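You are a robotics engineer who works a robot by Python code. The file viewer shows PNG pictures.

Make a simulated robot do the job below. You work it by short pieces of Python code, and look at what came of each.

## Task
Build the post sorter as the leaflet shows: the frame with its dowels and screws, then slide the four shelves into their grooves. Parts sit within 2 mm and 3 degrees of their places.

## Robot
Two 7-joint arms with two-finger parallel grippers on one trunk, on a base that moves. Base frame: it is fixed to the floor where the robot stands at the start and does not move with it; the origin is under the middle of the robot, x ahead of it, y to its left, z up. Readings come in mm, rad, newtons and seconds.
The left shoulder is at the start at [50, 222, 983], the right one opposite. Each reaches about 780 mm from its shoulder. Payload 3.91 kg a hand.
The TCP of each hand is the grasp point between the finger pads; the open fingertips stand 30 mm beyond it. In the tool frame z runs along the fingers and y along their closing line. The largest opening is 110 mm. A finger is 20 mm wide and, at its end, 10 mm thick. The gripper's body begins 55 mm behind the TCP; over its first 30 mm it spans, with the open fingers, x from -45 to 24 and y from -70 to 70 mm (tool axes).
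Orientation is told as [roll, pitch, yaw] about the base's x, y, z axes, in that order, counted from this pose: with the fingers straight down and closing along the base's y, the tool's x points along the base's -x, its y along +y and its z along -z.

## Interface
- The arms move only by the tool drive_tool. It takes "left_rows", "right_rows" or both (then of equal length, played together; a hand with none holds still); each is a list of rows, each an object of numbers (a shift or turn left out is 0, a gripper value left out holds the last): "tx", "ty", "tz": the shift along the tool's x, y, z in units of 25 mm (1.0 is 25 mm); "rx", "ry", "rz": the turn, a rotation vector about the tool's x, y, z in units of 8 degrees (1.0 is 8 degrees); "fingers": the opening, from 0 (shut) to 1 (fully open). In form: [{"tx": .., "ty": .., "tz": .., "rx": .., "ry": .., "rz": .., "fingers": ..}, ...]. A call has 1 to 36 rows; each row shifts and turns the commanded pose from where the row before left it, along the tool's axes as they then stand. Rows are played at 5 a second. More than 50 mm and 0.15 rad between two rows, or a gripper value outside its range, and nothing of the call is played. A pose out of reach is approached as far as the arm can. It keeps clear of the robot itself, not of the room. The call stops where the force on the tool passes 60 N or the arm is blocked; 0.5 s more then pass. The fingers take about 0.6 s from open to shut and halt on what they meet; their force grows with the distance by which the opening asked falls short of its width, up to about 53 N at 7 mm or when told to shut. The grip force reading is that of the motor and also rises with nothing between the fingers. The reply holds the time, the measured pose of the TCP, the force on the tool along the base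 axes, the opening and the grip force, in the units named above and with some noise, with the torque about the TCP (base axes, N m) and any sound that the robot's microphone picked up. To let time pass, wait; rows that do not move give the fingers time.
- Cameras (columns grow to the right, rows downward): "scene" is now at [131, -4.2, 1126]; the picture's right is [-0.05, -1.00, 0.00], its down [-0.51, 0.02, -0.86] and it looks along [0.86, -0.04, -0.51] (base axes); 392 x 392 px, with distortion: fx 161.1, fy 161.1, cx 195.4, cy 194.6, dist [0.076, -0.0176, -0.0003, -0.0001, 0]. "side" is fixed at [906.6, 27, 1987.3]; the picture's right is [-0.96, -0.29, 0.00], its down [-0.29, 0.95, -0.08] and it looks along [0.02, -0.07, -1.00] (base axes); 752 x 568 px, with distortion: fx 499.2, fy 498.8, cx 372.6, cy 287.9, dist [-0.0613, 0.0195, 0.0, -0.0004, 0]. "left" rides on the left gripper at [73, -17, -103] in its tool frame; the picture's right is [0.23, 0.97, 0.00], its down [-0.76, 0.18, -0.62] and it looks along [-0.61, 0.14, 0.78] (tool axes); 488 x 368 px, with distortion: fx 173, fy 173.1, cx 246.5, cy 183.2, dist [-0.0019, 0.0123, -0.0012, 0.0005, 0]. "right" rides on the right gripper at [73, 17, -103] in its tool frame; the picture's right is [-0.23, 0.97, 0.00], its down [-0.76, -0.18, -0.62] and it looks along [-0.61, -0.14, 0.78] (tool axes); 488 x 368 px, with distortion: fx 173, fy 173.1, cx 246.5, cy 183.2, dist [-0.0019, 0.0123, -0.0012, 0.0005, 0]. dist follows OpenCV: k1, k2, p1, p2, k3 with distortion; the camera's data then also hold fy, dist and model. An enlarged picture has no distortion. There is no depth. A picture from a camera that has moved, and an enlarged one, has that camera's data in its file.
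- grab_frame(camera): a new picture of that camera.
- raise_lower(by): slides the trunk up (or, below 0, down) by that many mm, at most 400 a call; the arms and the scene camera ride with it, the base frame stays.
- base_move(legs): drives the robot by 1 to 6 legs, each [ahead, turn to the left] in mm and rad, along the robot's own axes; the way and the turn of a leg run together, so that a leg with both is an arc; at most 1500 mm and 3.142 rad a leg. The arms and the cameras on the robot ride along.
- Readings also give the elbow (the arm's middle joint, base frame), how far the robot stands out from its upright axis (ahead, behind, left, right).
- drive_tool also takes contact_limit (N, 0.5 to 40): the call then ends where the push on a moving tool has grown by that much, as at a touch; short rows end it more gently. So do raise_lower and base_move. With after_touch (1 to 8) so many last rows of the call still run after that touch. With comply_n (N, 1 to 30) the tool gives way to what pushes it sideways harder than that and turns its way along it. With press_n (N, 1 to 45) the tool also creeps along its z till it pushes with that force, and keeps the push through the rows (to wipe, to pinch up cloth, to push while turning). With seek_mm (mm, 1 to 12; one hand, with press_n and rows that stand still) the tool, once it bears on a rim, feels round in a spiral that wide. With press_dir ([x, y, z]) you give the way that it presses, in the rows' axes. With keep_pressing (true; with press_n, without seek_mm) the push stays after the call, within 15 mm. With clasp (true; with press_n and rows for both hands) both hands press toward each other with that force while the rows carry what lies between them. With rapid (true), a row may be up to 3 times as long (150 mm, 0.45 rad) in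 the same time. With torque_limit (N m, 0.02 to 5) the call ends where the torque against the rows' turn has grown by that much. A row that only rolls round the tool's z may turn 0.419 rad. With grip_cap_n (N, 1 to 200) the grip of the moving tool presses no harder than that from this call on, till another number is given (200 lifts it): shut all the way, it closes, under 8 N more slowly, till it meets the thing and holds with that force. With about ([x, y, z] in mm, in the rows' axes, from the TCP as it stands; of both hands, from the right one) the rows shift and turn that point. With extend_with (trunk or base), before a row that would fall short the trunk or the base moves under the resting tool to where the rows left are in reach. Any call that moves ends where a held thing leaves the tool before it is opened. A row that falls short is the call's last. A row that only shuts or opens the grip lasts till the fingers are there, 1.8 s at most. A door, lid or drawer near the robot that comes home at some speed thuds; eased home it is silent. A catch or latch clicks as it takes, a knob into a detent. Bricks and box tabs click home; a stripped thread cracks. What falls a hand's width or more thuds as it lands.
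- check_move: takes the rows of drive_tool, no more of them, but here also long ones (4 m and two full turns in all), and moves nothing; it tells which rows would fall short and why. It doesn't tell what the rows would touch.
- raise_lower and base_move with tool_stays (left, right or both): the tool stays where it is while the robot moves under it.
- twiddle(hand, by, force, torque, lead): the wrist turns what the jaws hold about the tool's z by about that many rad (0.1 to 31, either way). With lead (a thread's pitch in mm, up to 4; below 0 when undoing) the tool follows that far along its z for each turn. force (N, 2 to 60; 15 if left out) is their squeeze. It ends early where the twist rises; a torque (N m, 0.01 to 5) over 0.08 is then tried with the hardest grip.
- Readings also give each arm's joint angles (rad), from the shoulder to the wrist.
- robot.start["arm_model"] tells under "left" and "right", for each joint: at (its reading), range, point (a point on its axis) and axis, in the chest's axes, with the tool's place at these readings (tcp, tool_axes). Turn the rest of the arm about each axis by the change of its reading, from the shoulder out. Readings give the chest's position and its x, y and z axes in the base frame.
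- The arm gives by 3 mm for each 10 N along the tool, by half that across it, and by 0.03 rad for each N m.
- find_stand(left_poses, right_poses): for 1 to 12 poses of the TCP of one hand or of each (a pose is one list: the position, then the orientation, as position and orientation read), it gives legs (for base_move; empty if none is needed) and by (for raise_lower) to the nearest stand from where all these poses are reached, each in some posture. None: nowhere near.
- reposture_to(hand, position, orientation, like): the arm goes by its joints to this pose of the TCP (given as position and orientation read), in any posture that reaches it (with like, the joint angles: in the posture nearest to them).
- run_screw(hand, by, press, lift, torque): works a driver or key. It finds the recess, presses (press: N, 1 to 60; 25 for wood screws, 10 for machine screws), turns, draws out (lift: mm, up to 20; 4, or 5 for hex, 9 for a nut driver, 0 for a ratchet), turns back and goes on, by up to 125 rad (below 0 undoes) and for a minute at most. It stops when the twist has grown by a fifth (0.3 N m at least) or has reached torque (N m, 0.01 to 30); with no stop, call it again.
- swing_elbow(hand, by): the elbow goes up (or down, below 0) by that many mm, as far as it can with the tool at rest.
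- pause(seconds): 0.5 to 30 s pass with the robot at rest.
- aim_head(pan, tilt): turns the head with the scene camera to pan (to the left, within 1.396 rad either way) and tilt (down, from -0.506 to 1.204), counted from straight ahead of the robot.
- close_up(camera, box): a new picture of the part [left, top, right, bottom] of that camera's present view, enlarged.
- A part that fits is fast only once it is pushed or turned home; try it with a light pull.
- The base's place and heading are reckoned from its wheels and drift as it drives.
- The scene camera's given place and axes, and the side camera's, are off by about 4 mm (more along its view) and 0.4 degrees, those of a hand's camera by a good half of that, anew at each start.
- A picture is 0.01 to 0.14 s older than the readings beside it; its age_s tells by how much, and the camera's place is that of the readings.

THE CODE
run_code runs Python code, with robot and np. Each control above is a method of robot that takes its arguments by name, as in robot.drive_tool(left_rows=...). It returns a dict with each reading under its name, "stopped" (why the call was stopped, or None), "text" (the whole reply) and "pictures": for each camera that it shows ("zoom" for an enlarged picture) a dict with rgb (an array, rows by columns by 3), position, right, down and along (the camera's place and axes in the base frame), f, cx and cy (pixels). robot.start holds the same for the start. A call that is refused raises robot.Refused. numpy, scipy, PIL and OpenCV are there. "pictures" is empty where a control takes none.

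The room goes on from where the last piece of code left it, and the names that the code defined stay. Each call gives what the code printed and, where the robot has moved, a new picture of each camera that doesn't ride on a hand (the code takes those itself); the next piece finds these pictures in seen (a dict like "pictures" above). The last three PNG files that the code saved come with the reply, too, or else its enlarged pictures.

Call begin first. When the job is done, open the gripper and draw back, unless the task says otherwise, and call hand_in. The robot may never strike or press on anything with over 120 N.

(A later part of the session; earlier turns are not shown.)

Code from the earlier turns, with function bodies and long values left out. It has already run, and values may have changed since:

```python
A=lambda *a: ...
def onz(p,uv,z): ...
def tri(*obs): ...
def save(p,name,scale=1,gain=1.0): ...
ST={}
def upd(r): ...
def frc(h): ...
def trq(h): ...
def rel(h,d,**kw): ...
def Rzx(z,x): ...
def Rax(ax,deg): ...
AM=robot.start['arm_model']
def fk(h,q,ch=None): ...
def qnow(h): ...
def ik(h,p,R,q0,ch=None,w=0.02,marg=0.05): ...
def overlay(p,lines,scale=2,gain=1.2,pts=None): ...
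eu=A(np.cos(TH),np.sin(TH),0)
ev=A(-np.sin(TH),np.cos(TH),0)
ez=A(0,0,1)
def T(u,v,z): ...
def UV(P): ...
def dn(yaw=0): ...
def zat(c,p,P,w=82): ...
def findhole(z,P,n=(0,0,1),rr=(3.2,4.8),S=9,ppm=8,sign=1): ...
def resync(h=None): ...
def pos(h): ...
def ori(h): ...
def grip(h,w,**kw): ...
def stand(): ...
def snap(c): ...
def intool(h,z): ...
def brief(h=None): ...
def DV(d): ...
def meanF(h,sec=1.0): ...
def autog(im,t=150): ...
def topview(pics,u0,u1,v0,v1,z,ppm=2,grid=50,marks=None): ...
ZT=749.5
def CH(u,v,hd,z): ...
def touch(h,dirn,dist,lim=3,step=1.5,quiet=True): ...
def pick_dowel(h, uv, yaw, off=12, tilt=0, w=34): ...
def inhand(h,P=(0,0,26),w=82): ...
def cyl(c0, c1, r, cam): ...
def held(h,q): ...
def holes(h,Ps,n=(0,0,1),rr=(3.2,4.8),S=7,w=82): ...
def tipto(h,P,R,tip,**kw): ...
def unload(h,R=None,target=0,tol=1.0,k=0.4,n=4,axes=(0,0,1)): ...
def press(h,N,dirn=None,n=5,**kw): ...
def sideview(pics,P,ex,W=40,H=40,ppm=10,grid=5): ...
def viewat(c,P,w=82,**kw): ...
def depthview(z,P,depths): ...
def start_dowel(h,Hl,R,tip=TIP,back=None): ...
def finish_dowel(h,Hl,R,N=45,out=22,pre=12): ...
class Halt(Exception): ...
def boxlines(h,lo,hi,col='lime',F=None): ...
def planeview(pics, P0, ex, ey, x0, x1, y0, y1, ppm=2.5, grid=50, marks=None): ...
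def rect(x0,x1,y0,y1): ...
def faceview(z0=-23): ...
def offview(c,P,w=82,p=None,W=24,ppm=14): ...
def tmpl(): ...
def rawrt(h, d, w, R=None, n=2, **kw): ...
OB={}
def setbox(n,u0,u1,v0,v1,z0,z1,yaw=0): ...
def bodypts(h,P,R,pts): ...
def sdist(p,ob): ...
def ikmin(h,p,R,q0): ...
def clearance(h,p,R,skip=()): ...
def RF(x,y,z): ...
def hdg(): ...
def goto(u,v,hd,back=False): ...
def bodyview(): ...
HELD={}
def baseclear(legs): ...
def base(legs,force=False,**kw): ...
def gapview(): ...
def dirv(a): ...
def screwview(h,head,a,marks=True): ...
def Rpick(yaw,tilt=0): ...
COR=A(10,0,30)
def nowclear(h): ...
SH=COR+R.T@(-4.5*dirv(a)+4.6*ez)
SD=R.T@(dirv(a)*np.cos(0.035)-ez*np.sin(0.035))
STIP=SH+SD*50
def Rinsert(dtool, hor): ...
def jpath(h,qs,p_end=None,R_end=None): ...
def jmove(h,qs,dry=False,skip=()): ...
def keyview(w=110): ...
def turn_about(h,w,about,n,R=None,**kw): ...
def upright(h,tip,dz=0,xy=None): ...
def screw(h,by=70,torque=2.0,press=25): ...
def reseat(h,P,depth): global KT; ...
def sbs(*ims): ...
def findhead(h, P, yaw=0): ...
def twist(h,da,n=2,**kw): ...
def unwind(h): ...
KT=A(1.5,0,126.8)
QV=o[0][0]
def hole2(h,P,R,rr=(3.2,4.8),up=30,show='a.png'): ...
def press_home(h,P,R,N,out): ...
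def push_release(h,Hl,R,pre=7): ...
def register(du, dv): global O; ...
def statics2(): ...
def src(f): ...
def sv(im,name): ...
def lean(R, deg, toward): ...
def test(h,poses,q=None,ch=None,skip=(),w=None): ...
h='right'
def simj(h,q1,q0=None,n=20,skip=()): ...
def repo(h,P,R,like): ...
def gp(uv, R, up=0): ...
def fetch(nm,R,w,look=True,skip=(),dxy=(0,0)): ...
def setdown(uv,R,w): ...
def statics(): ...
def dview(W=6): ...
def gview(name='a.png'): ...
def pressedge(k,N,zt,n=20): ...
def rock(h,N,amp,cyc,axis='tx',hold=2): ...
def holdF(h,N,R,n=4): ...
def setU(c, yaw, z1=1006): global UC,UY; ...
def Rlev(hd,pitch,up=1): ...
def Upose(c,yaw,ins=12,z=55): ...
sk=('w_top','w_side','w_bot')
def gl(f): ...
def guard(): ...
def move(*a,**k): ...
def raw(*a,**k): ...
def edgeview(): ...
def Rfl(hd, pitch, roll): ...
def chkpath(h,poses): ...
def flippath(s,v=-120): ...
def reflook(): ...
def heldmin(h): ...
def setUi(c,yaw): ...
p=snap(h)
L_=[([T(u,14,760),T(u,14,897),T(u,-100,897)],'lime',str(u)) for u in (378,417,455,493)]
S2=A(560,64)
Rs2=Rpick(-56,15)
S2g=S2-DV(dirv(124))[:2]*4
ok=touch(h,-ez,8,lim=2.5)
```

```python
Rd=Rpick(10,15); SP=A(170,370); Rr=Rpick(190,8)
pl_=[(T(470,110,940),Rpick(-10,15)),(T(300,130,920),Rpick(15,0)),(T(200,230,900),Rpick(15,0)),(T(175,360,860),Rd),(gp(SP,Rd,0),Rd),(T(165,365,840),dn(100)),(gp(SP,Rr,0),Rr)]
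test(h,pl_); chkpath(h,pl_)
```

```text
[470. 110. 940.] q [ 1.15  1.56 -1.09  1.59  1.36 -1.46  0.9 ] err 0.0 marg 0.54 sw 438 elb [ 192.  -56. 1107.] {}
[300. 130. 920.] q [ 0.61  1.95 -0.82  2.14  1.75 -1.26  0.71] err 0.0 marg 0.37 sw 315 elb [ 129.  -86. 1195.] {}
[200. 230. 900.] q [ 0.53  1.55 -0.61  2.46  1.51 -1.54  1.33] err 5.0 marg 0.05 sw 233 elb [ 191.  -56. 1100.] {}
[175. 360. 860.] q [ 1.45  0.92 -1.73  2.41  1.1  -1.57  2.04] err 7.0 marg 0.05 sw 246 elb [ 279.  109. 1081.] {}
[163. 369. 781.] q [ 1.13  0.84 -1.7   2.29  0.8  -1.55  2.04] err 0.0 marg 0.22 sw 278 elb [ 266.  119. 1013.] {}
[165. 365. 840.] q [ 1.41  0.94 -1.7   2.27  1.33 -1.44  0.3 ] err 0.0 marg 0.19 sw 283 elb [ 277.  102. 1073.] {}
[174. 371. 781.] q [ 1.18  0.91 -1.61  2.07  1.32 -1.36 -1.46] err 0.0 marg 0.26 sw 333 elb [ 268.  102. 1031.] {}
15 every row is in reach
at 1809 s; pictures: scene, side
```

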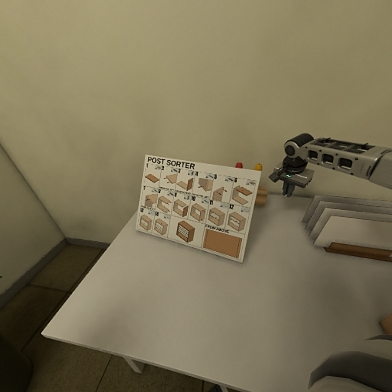

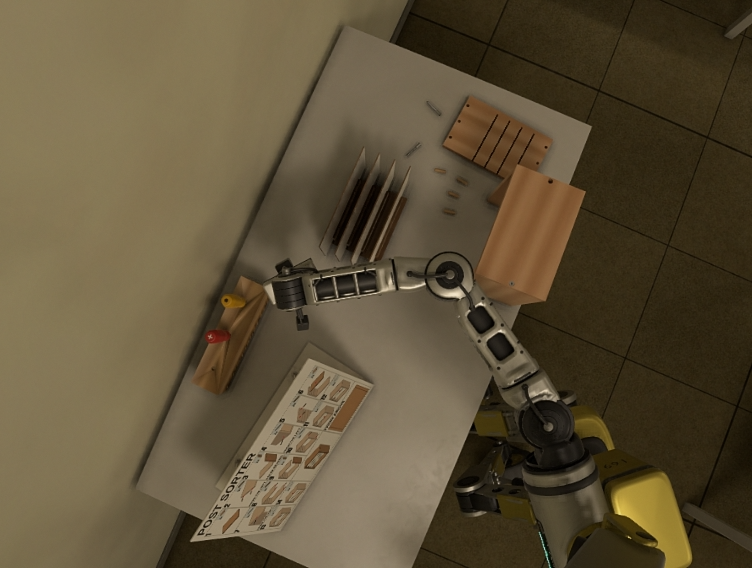

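```python
def elbowcheck(h,lim=18):
    pts=fk(h,qnow(h))[2]; d=min(sdist(c,OB[k])-r for c,r,nm in bodypts(h,pos(h),ori(h),pts) if nm in('upper','fore') for k in OB)
    print('  elbow',UV(pts[3]).round(),'clear',int(d),qnow(h))
    if d<lim: raise Halt('arm near something')
for P_,R_ in [(T(470,110,940),Rpick(-10,15)),(T(390,125,950),Rpick(5,8)),(T(300,140,950),Rpick(15,0)),(T(235,240,940),Rpick(15,0)),(T(185,360,880),Rpick(10,5))]:
    move(h,P_,R_,step=25); elbowcheck(h)
move(h,gp(SP,Rd,30),Rd,step=20); elbowcheck(h)
move(h,gp(SP,Rd,6),Rd,step=10); print(touch(h,-ez,10,lim=2.5),UV(pos(h))); rel(h,ez*0.5); grip(h,18); upd(robot.pause(seconds=1)); rel(h,ez*35,step=15)
upd(robot.pause(seconds=1)); sv(screwview(h,SP+DV(dirv(10))[:2]*24,190),'b.png')
```

```text
elbow [ 191.  -56. 1108.] clear 48 [ 1.43  1.56 -1.37  1.59  1.37 -1.46  0.89]
  elbow [ 161.  -81. 1115.] clear 54 [ 1.43  1.69 -1.34  1.87  1.51 -1.55  0.77]
  elbow [ 135.  -96. 1115.] clear 53 [ 1.43  1.79 -1.32  2.14  1.66 -1.65  0.78]
  elbow [ 200.  -46. 1106.] clear 48 [ 1.38  1.52 -1.28  2.35  1.63 -1.65  1.26]
  elbow [ 270.   87. 1056.] clear 112 [ 1.26  0.98 -1.39  2.31  1.31 -1.65  1.8 ]
  elbow [ 265.  112. 1018.] clear 112 [ 1.12  0.87 -1.59  2.35  0.88 -1.62  2.  ]
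True [163.55 369.55 780.4 ]
at 1823 s; pictures: scene, side, b.png
```

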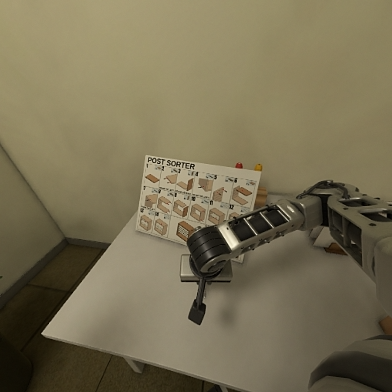

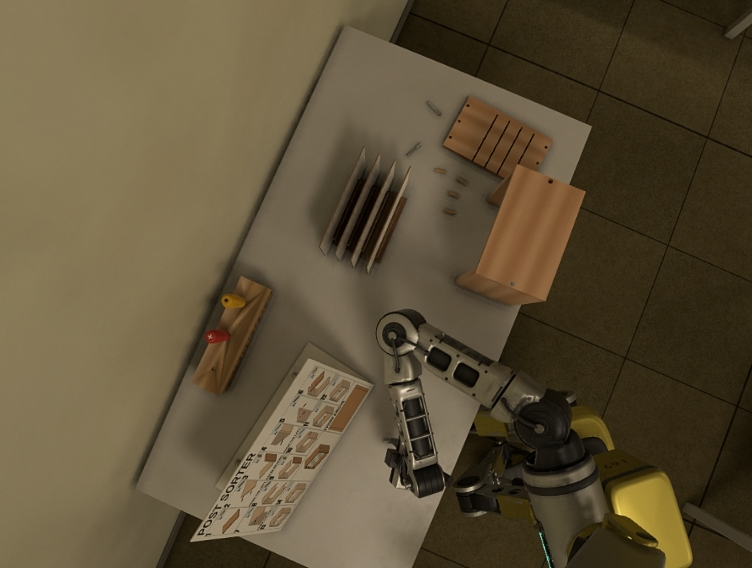

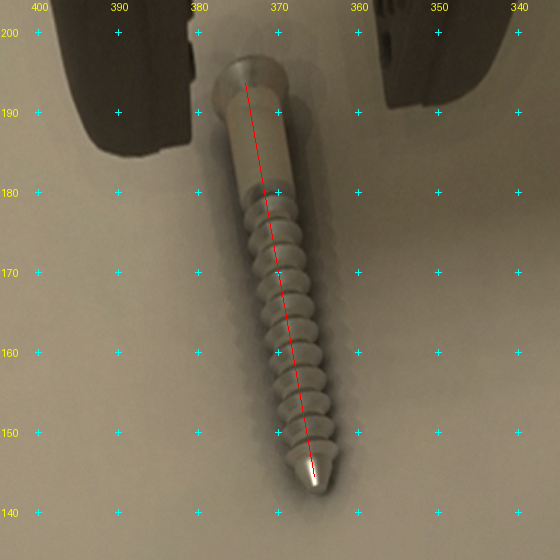

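```python
import linecache
ks=sorted([k for k in linecache.cache if k.startswith('code')],key=lambda s:int(s[4:]))
def hoverscrew(hd_,a,up=14):
    R_=Rpick(a,8); g0=T(*hd_,ZT)+dirv(a)*4.5
    tipto(h,g0+ez*up,R_,COR,fingers=28/110,step=20); upd(robot.pause(seconds=0.5)); sv(screwview(h,hd_,a),'b.png')
def gripscrew(hd_,a):
    R_=Rpick(a,8); g0=T(*hd_,ZT)+dirv(a)*4.5
    tipto(h,g0+ez*5,R_,COR); print(touch(h,-ez,9,lim=2.5),UV(held(h,COR))); rel(h,ez*0.4); grip(h,0,grip_cap_n=200); brief(h)
    rel(h,ez*50,step=12); print(ST[h+'_grip_width']); HELD[h]=[STIP]
    z=inhand(h,(-8,0,28),110); sv(overlay(z,cyl(SH,STIP,3.5,z['position']),scale=1.3,gain=1.5),'a.png')
move(h,T(170,365,850),dn(60)); elbowcheck(h); move(h,T(170,365,850),dn(130)); move(h,T(175,368,850),Rpick(189.3,8)); elbowcheck(h)
hoverscrew((193.3,373.5),189.3); elbowcheck(h)
```

```text
elbow [ 272.   96. 1056.] clear 118 [ 1.31  0.96 -1.53  2.28  1.34 -1.53  0.95]
  elbow [ 274.   93. 1067.] clear 110 [ 1.4   0.97 -1.6   2.18  1.53 -1.46 -1.42]
  elbow [ 273.  102. 1047.] clear 92 [ 1.27  0.93 -1.67  2.07  1.39 -1.34 -1.47]
at 1831 s; pictures: scene, side, b.png
```

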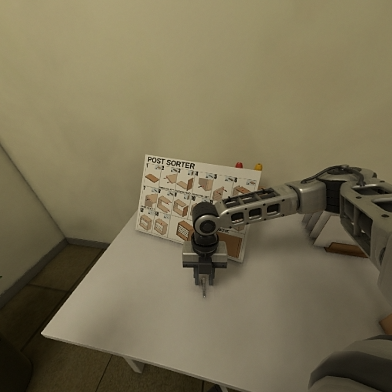

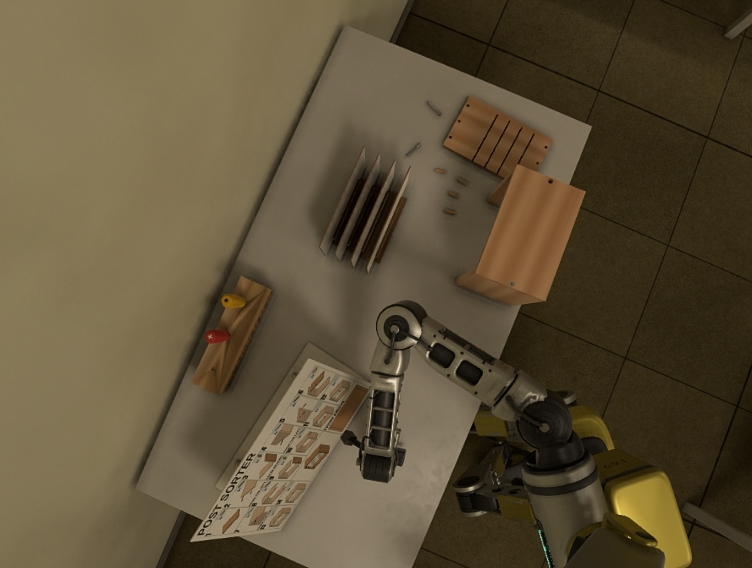

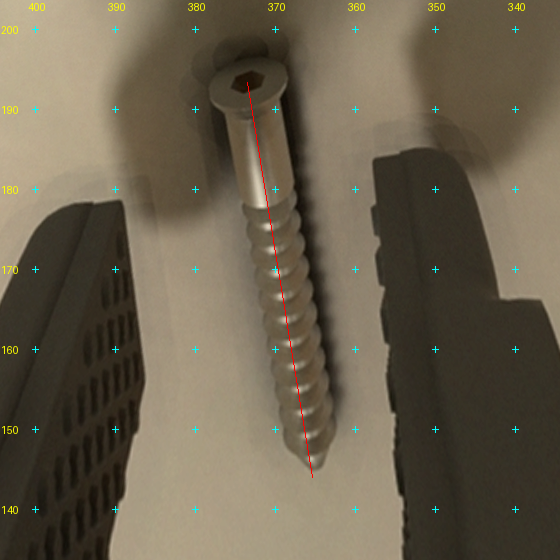

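```python
gripscrew((193.3,373.5),189.3)
move(h,T(170,400,1000),dn(170)); elbowcheck(h); move(h,T(150,430,1110),dn(160)); elbowcheck(h)
print(baseclear([[-300,0]]))
```

```text
True [188.33 371.19 751.1 ]
right uvz [183.2 372.6 781.1] z-> [-0.135, -0.025, -0.99] F [-0.4  0.1  0. ] T [-0.01 -0.02  0.  ] w 5.3 g 53.2 q [ 1.25  0.92 -1.68  2.04  1.36 -1.33 -1.48]
5.3
  elbow [ 280.  139. 1136.] clear 135 [ 1.71  0.82 -1.4   2.15  1.8  -1.74 -0.92]
  elbow [ 259.  176. 1221.] clear 196 [ 2.04  0.64 -1.44  1.91  2.07 -1.82 -0.75]
{}
at 1838 s; pictures: scene, side, a.png
```

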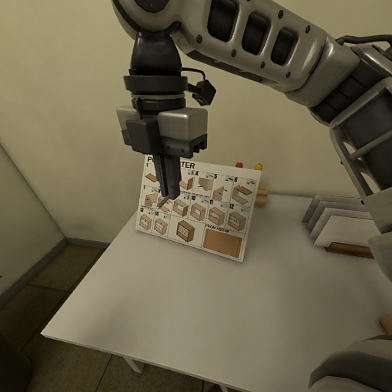

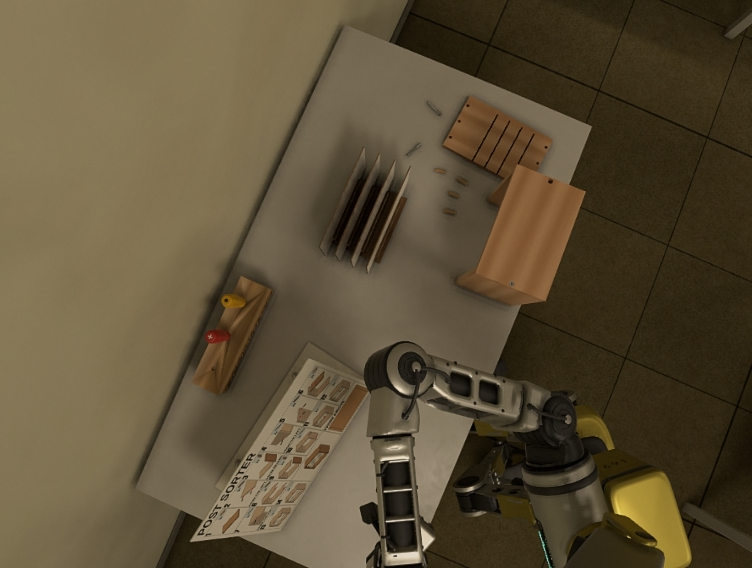

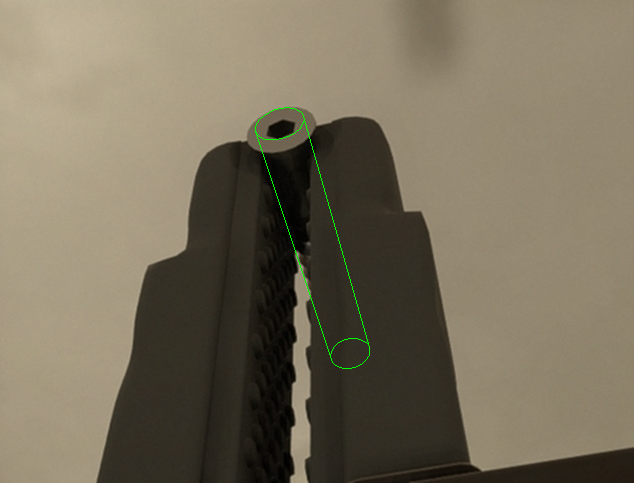

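```python
base([[-320,0]]); stand()
HS=T(105,-277,1004.5)
for u,v,hd in [(-400,-200,-30),(-380,-260,-20),(-400,-300,-15),(-370,-340,-5)]:
    ch=CH(u,v,hd,1107); print(u,v,hd)
    for z in(1170,1132):
        q,e,ea,pts=ik('left',A(*HS[:2],z),dn(hd),A(2.4,0.6,-1.8,1.3,2.1,-1.8,1.0),ch); print('  L',q,round(e,1),UV(pts[3]).round())
    Ri=Rinsert(SD,dirv(15)); q,e,ea,pts=ik(h,HS-Ri@STIP,Ri,QV,ch); print('  Rins',q,round(e,1),UV(pts[3]).round())
    q,e,ea,pts=ik(h,T(42,-277,900),Rlev(0,10,1),QV,ch); print('  Rhold',q,round(e,1),UV(pts[3]).round())
print(AM['left']['range'])
```

```text
stand uv [-443.   98. 1105.] heading 39.1
-400 -200 -30
  L [ 2.26  0.53 -1.83  1.26  2.1  -1.85  0.73] 0.0 [   3.  -22. 1272.]
  L [ 2.19  0.58 -1.81  1.37  2.05 -1.78  0.78] 0.0 [  13.  -12. 1254.]
  Rins [ 1.42  0.17 -1.53  1.88  0.13 -0.95 -1.78] 0.0 [-229. -591. 1063.]
  Rhold [ 0.81  0.08 -1.51  1.81 -0.49 -1.16 -1.82] 0.0 [-283. -529.  901.]
-380 -260 -20
  L [ 2.26  0.48 -1.8   1.31  2.13 -1.83  0.83] 0.0 [ -15.  -28. 1277.]
  L [ 2.19  0.53 -1.79  1.42  2.08 -1.76  0.88] 0.0 [  -5.  -18. 1259.]
  Rins [ 1.39  0.18 -1.52  2.02  0.06 -1.25 -1.73] 0.0 [-146. -617. 1053.]
  Rhold [ 0.62  0.05 -1.43  1.88 -0.66 -1.33 -1.92] 0.0 [-241. -541.  866.]
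-400 -300 -15
  L [ 2.23  0.44 -1.81  1.2   2.11 -1.84  0.77] 0.0 [ -52.  -50. 1274.]
  L [ 2.17  0.49 -1.8   1.32  2.06 -1.77  0.82] 0.0 [ -43.  -38. 1256.]
  Rins [ 1.39  0.12 -1.52  1.93  0.05 -1.3  -1.72] 0.0 [-130. -619. 1054.]
  Rhold [ 0.64 -0.03 -1.41  1.76 -0.67 -1.38 -1.89] 0.0 [-227. -547.  871.]
-370 -340 -5
  L [ 2.23  0.35 -1.77  1.22  2.14 -1.82  0.88] 0.0 [ -66.  -59. 1279.]
  L [ 2.16  0.4  -1.76  1.34  2.09 -1.75  0.93] 0.0 [ -58.  -46. 1262.]
  Rins [ 1.35  0.15 -1.5   2.07 -0.   -1.57 -1.71] 0.0 [ -52. -615. 1043.]
  Rhold [ 0.47 -0.04 -1.33  1.83 -0.87 -1.48 -1.97] 0.0 [-200. -546.  844.]
[[-1.15192, 2.96706], [-0.40143, 2.56563], [-2.56563, 2.56563], [0.03491, 2.51327], [-2.86234, 2.86234], [-2.00713, 2.00713], [-3.00197, 3.00197]]
at 1841 s; pictures: scene, side
```

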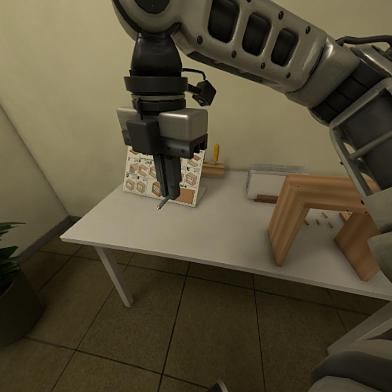

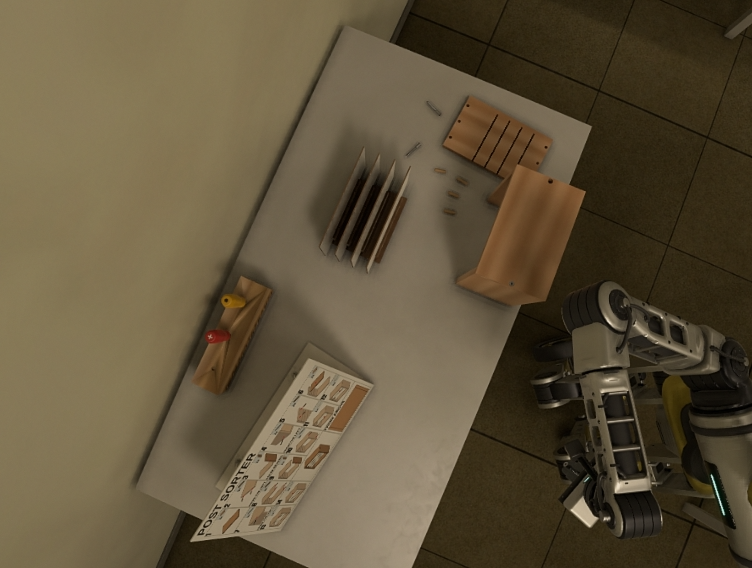

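```python
move('left',RF(340,250,1170),ori('left')); brief('left')
goto(-400,-200,-30)
upd(robot.aim_head(pan=0.35,tilt=0.45)); sc=snap('scene'); save(sc,'a.png',2); brief()
Ri=Rinsert(SD,dirv(15)); Rv=Rzx(dirv(15),ez)@Rax([0,1,0],-40)
pl_=[(T(-30,-370,1120),dn(165)),(T(20,-330,1100),Rv),(T(40,-310,1090),Ri)]
test(h,pl_); chkpath(h,pl_)
```

```text
left uvz [-336.9  505.5 1170.5] z-> [-0.006, 0.003, -1.0] F [-0.  -0.5 -1.3] T [ 0.02 -0.01  0.03] w 21.5 g 48.8 q [ 2.42  0.96 -1.73  1.84  2.2  -1.96  0.95]
stand uv [-408. -198. 1105.] heading -31.9
left uvz [  11.3 -163.9 1170.3] z-> [0.002, 0.006, -1.0] F [-0.5 -0.3  0.3] T [-0.03 -0.    0.02] w 21.5 g 49.0 q [ 2.41  0.97 -1.72  1.84  2.2  -1.96  0.96]
right uvz [-175.2 -479.6 1109.6] z-> [-0.001, -0.003, -1.0] F [-0.1  0.3 -1. ] T [-0.02 -0.01  0.  ] w 5.3 g 52.8 q [ 2.03  0.64 -1.44  1.92  2.07 -1.82 -0.75]
[ -30. -370. 1120.] q [ 2.1   0.03 -1.6   1.25  2.08 -1.72 -2.18] err 0.0 marg 0.28 sw 499 elb [-258. -539. 1256.] {}
[  20. -330. 1100.] q [ 1.91  0.26 -1.51  1.85  1.24 -1.04 -2.17] err 0.0 marg 0.45 sw 384 elb [-279. -608. 1202.] {}
[  40. -310. 1090.] q [ 1.6   0.27 -1.53  2.01  0.28 -0.95 -1.74] err 0.0 marg 0.50 sw 347 elb [-266. -618. 1114.] {}
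8 every row is in reach
at 1853 s; pictures: scene, side, a.png
```

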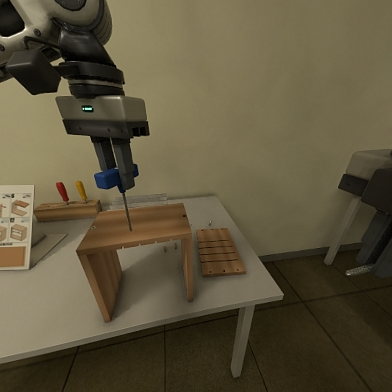

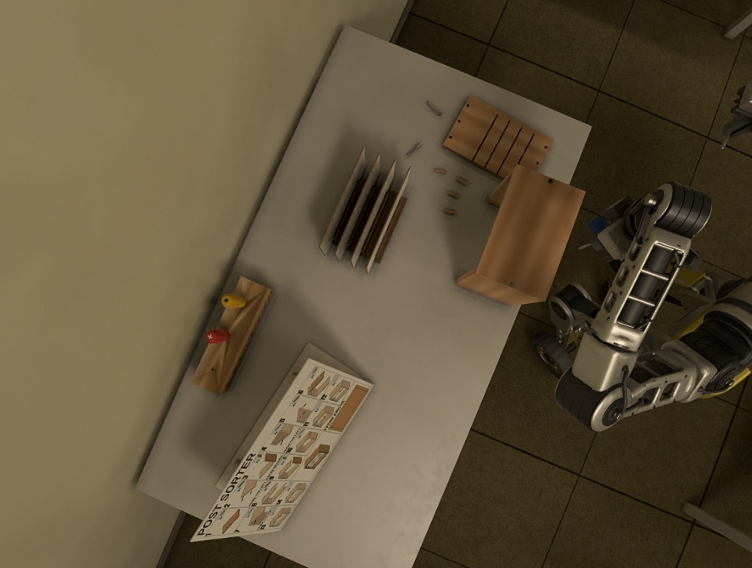

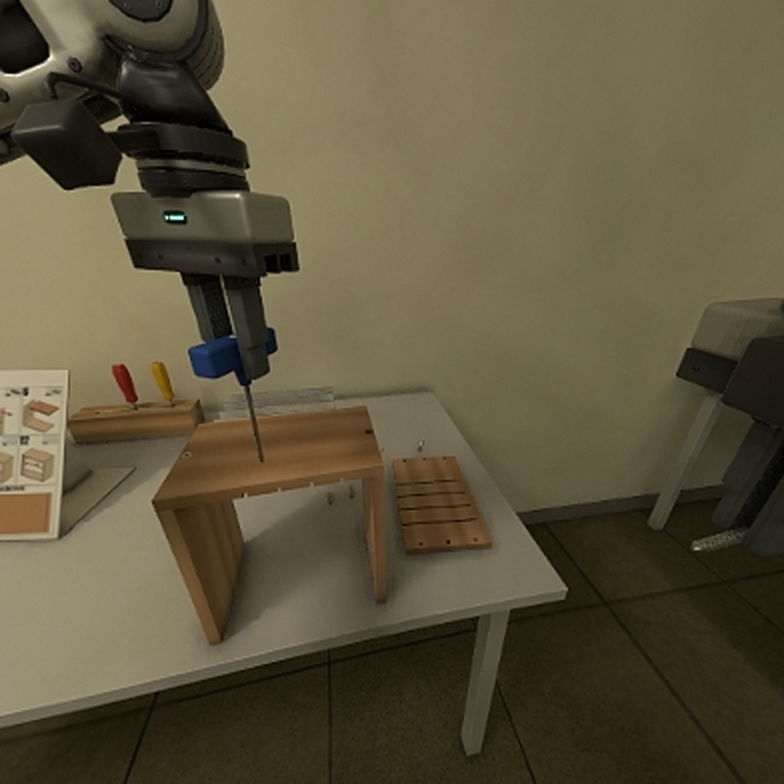

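```python
print(UV(onz(sc,(184.7,215.7),1004.5)))
move('left',T(-20,-40,1170),ori('left'))
move(h,T(-80,-400,1120),dn(170)); move(h,T(10,-340,1105),Rv); upd(robot.pause(seconds=0.5)); brief(h)
p=snap(h); z=zat(h,p,HS,160); sv(topview([p,z],10,200,-310,-200,1004.5,4,20),'a.png')
```

```text
[  97.96 -287.4  1004.5 ]
Traceback (most recent call last):
  File "code211", line 2, in <module>
    move('left',T(-20,-40,1170),ori('left'))
    ~~~~^^^^^^^^^^^^^^^^^^^^^^^^^^^^^^^^^^^^
  File "code184", line 13, in move
    def move(*a,**k): guard(); return _mv(*a,**k)
                                      ~~~^^^^^^^^
  File "code64", line 50, in move
    return _move(h,p,R,**kw)
  File "code47", line 11, in move
    if 'every row is in reach' not in t: raise Halt(h+' '+str(UV(p).round())+' '+t)
                                         ^^^^^^^^^^^^^^^^^^^^^^^^^^^^^^^^^^^^^^^^^^
Halt: left [ -20.  -40. 1170.] left hand would fall short: row 4 (row 4: joint 1, 6 at its end (1 is at the shoulder); short by 31.0 mm and 0.0 rad; another posture of the arm reaches the last pose; with extend_with the robot looks for a place from which the rows are in reach)
at 1853 s; pictures: scene, side
```

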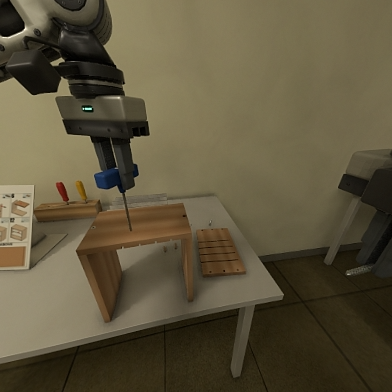

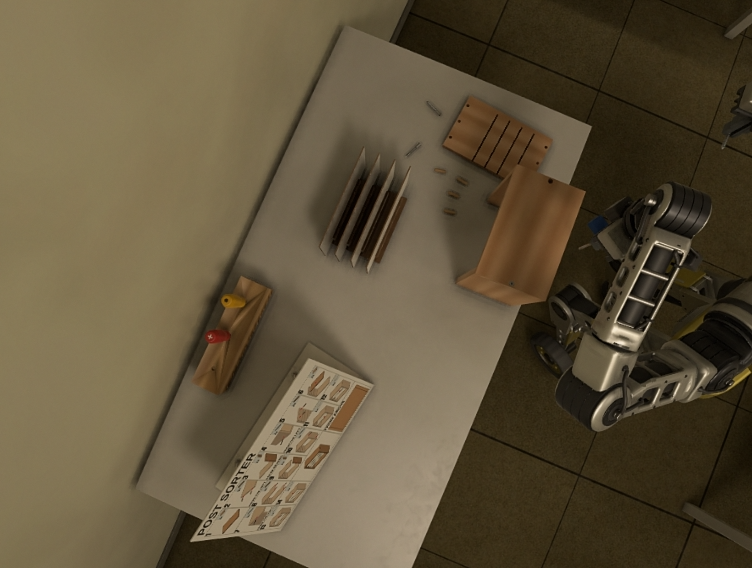

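```python
move('left',T(90,-50,1165),ori('left')); brief('left')
move(h,T(-80,-400,1120),dn(170)); move(h,T(10,-340,1105),Rv); upd(robot.pause(seconds=0.5)); brief(h)
p=snap(h); z=zat(h,p,HS,160); sv(topview([p,z],10,200,-310,-200,1004.5,4,20),'a.png')
```

```text
left uvz [  88.6  -49.5 1163.7] z-> [0.0, 0.004, -1.0] F [-0.4 -0.2 -0.1] T [-0.01 -0.03  0.01] w 21.5 g 48.5 q [ 2.77  1.18 -2.21  1.69  2.04 -2.02  0.47]
right uvz [  11.2 -340.4 1104.5] z-> [0.736, 0.195, -0.648] F [ 0.6 -0.2 -0.2] T [ 0.03 -0.01 -0.02] w 5.3 g 53.0 q [ 1.89  0.3  -1.48  1.89  1.25 -1.07 -2.2 ]
at 1860 s; pictures: scene, side, a.png
```

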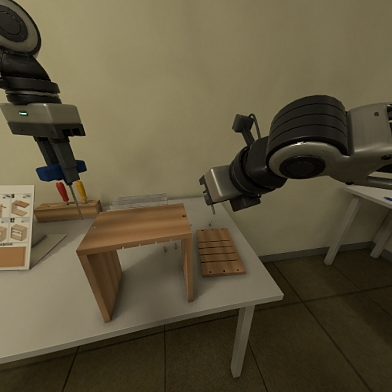

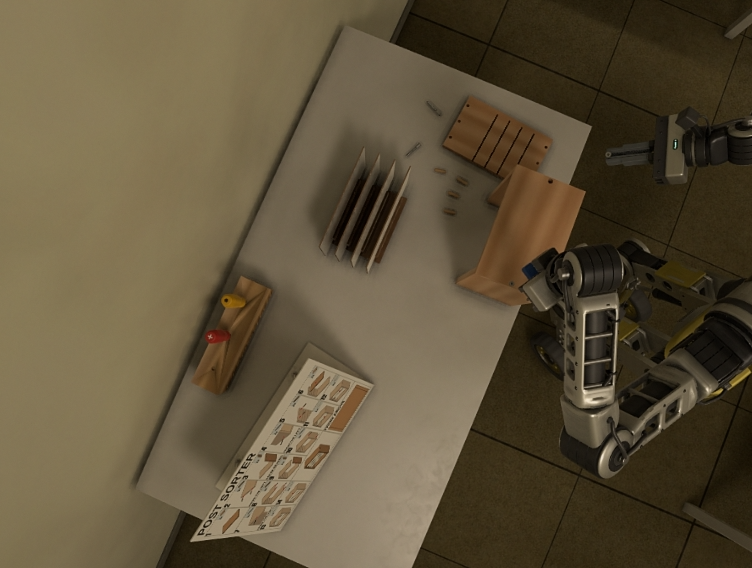

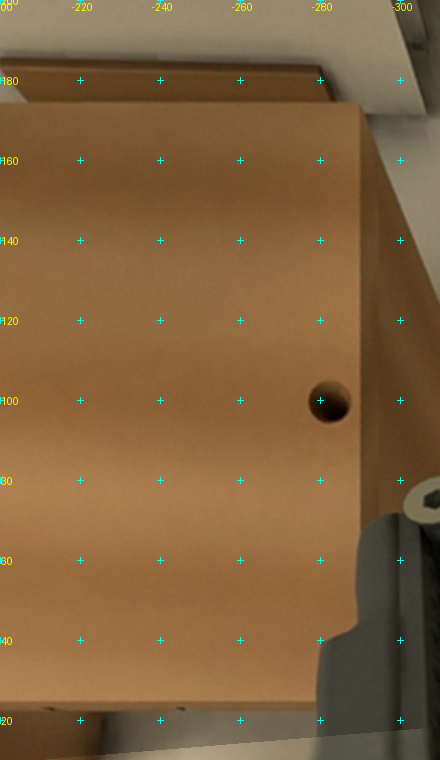

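```python
setUi((99.7,-170),90); HS=T(99.7,-282.4,1004.5)
def screwhole(HS,hd_):
    Ri=Rinsert(SD,dirv(hd_)); Rv=Rzx(dirv(hd_),ez)@Rax([0,1,0],-40); sg=-Ri[:,1]*28
    tipto(h,HS+sg+ez*22-dirv(hd_)*5,Rv,STIP); upd(robot.pause(seconds=0.5)); Y1,im1,ob1=holes(h,[HS],rr=(4.6,5.8),S=8)
    tipto(h,HS+sg+ez*14-dirv(hd_)*8,Ri,STIP); upd(robot.pause(seconds=0.5)); Y2,im2,ob2=holes(h,Y1,rr=(4.6,5.8),S=8)
    X,e=tri(ob1[0],ob2[0]); print(UV(X),e); sv(sbs(im1,im2),'a.png'); return X,Y2[0],Ri
X,Y2,Ri=screwhole(HS,15)
sc=snap('scene'); z=zat('scene',sc,held(h,SH+SD*35),66); sv(overlay(z,cyl(held(h,SH),held(h,STIP),3.5,z['position']),scale=2,gain=1.3,pts=[(X,'red')]),'b.png'); brief(h)
```

```text
hole [  99.64 -283.42 1004.5 ] r 5.38 sc 0.96
  hole [ 100.73 -282.67 1004.5 ] r 5.40 sc 0.99
[  99.16 -283.2  1006.44] [0.23, 0.23]
right uvz [  60.5 -266.  1059.6] z-> [0.95, 0.256, -0.177] F [ 0.5  0.1 -0.7] T [ 0.   -0.01  0.  ] w 5.3 g 53.2 q [ 1.57  0.1  -1.61  1.89  0.17 -0.97 -1.64]
at 1863 s; pictures: scene, side, a.png, b.png
```

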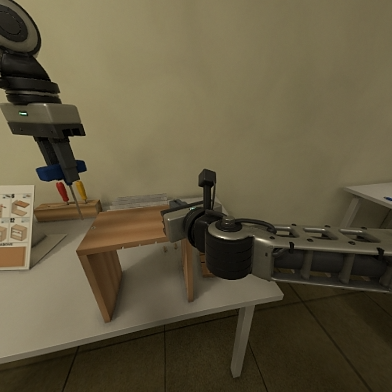

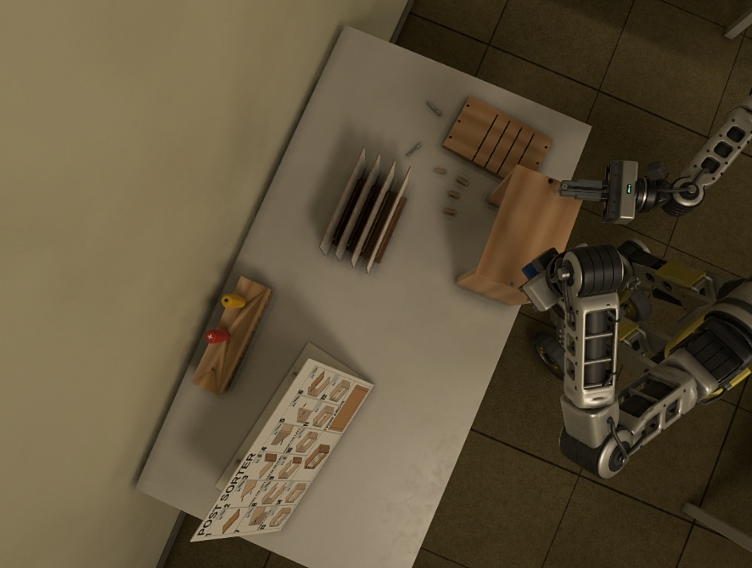

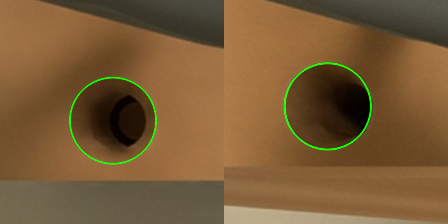

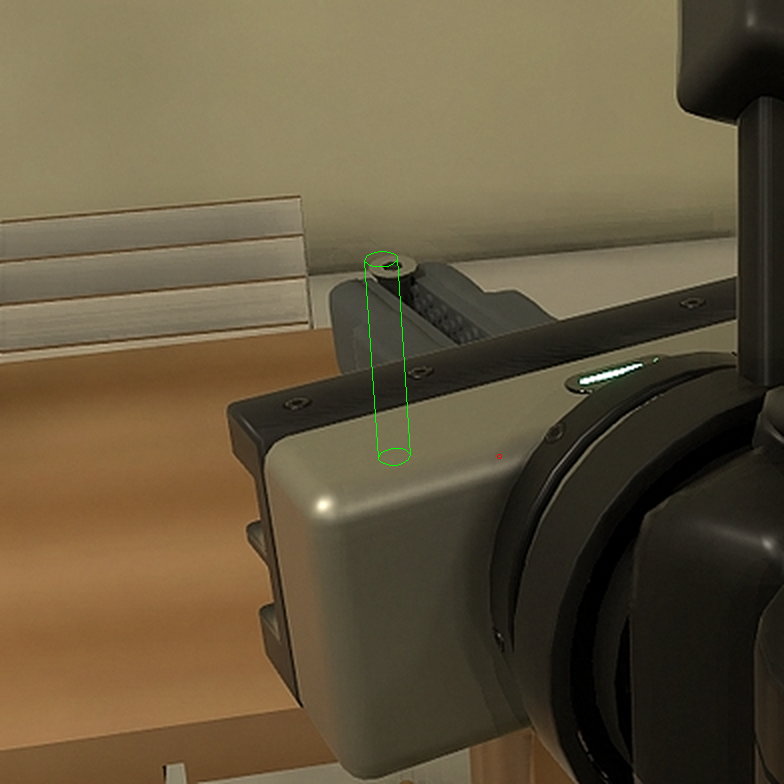

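```python
HS=T(99.4,-283.2,1005); Ri=Rinsert(SD,dirv(27))
tipto(h,HS+ez*12,Ri,STIP,skip=sk); tipto(h,HS+ez*3,Ri,STIP,step=8,skip=sk); upd(robot.pause(seconds=0.5))
a_=offview('left',HS,82,W=30,ppm=14)
print(touch(h,-ez,26,lim=3,step=1.2),HS[2]-held(h,STIP)[2],meanF(h))
b_=offview('left',HS,82,W=30,ppm=14); sv(sbs(a_,b_),'a.png'); save(snap('left'),'b.png',2)
```

```text
True 17.30249618492428 [ 0.3  -0.05  0.6 ]
at 1871 s; pictures: scene, side, a.png, b.png
```

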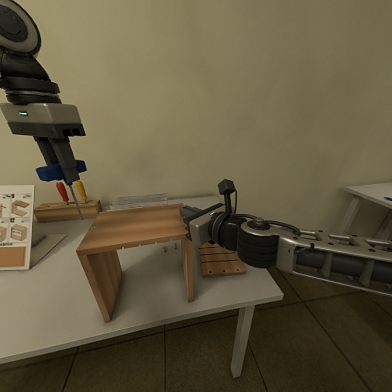

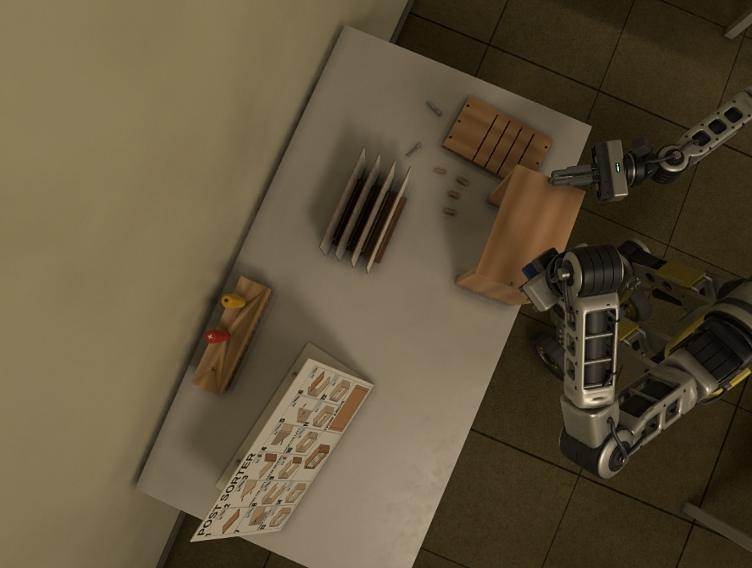

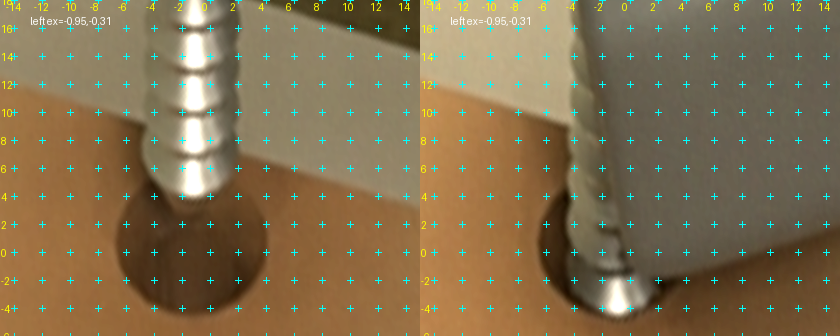

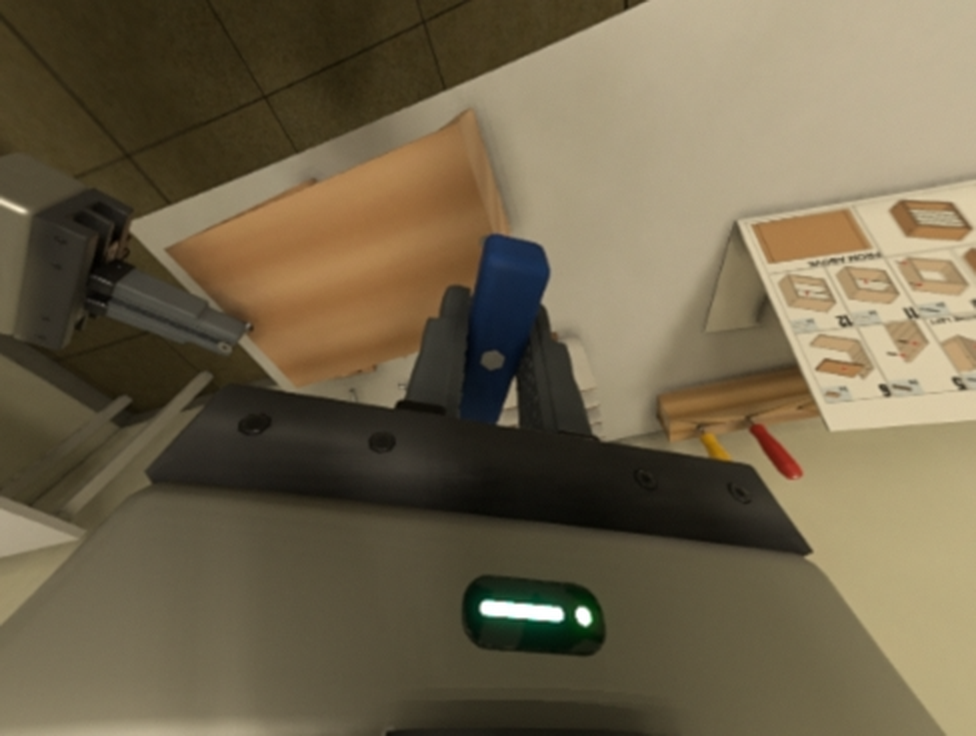

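```python
grip(h,26); resync(h); HELD[h]=[]
move(h,pos(h)-dirv(27)*25+ez*6,step=10,skip=sk); move(h,pos(h)-dirv(27)*110+ez*15,step=25,skip=sk,fingers=44/110)
setbox('screw',92,107,-291,-276,1005,1037)
Rh_=Rlev(0,10,1); Ph=T(24.7+15,-282.8,905)
move(h,T(-45,-290,980),Rlev(5,10,1)); move(h,Ph-Rh_[:,2]*75,Rh_); upd(robot.pause(seconds=0.5))
p=snap(h); Pe=T(24.7,-282.8,905); sv(planeview([p,zat(h,p,Pe+ez*40,200)],Pe,-ev,ez,-50,50,-30,110,ppm=4,grid=10),'a.png'); brief(h)
```

```text
right uvz [ -36.  -281.6  920.5] z-> [0.984, 0.0, -0.179] F [0.2 0.7 0.1] T [-0.03  0.01 -0.02] w 44.1 g 0.0 q [ 1.13  0.12 -1.83  2.09 -0.35 -1.48 -1.55]
at 1876 s; pictures: scene, side, a.png
```

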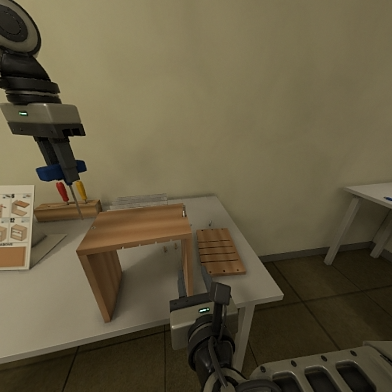

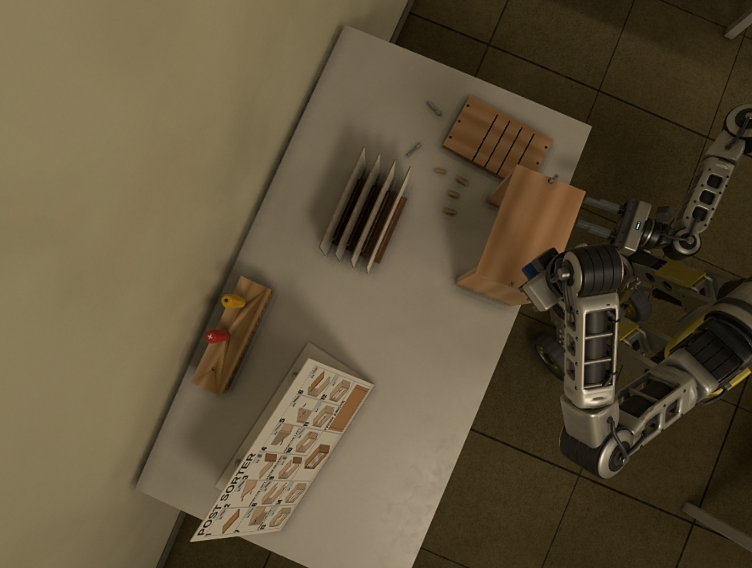

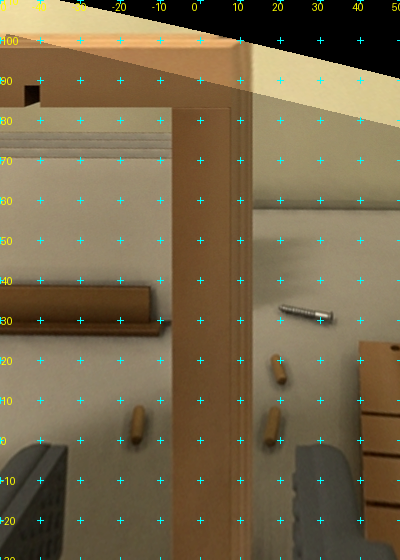

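```python
move(h,Ph+eu*5,Rh_,contact_limit=3,step=10,skip=sk); grip(h,0,grip_cap_n=15); grip(h,0,grip_cap_n=200); print(meanF(h,0.5),trq(h))
l='left'; HD=HS+ez*31; KY=-30
move(l,T(95,-150,1180),dn(KY)); print(qnow(l))
tipto(l,HD+ez*14+dn(KY)[:,1]*28,dn(KY),KT,skip=('screw',)); upd(robot.pause(seconds=0.5)); brief(l)
p1=snap(l); z1=zat(l,p1,HD); Y,r_,sco,im=findhole(z1,HD,rr=(1.8,2.3),S=7); print(UV(Y),r_,sco)
sv(sbs(autog(im),offview('scene',HD-ez*8,66,W=30,ppm=14)),'a.png'); im2,z=keyview(); sv(im2,'b.png')
```

```text
[0.63 2.36 0.59] [-0.06  0.67 -0.1 ]
[ 2.57  0.89 -2.09  1.55  2.15 -1.89  0.62]
left uvz [ 115.6 -258.5 1175.9] z-> [0.002, -0.001, -1.0] F [-0.6  0.2 -0.8] T [-0.02  0.02  0.02] w 21.5 g 49.0 q [ 2.38  0.56 -2.05  1.24  2.2  -1.8   0.62]
[  97.95 -283.58 1036.  ] 2.024995971211763 0.9669328528414625
view dir in tool [-0.87  0.45  0.2 ]
at 1887 s; pictures: scene, side, a.png, b.png
```

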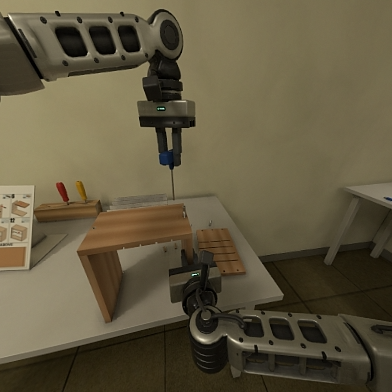

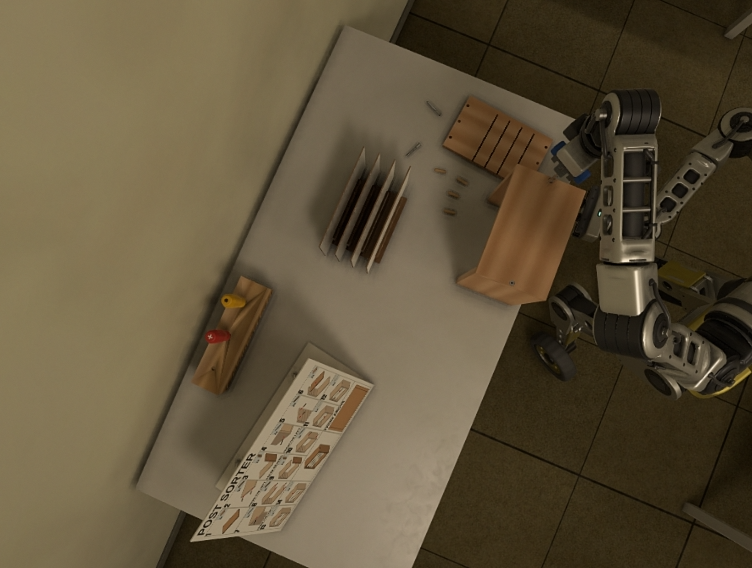

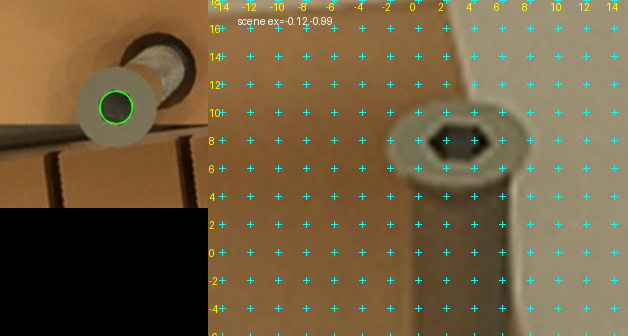

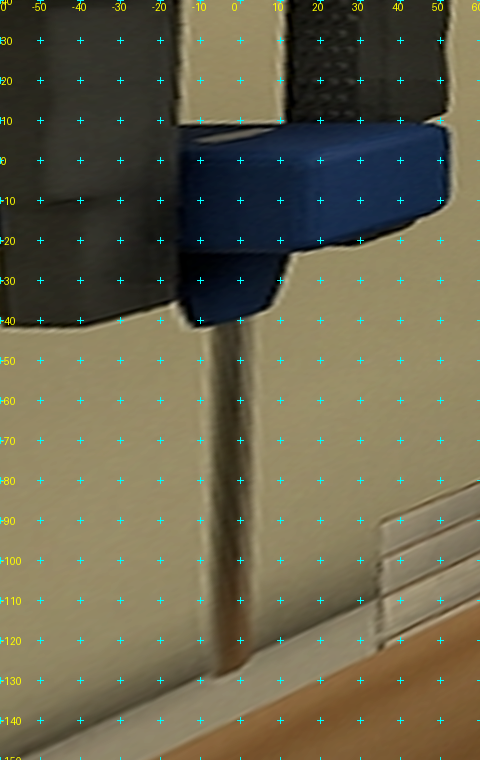

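```python
HD=Y.copy(); ims=[]
for ky in(-100,-10,60):
    tipto(l,HD+ez*5,dn(ky),KT,skip=('screw',),step=10); upd(robot.pause(seconds=0.5)); ims.append(offview('scene',HD,66,W=24,ppm=16)); print(UV(held(l,KT)),qnow(l))
sv(sbs(*ims),'a.png')
```

```text
[  98.52 -284.02 1041.  ] [ 2.28  0.55 -1.87  1.26  2.12 -1.83 -0.48]
[  97.47 -283.88 1041.  ] [ 2.41  0.49 -2.12  1.27  2.28 -1.72  1.  ]
[  98.02 -283.52 1040.69] [ 2.45  0.48 -2.19  1.27  2.33 -1.7   2.2 ]
at 1897 s; pictures: scene, side, a.png
```

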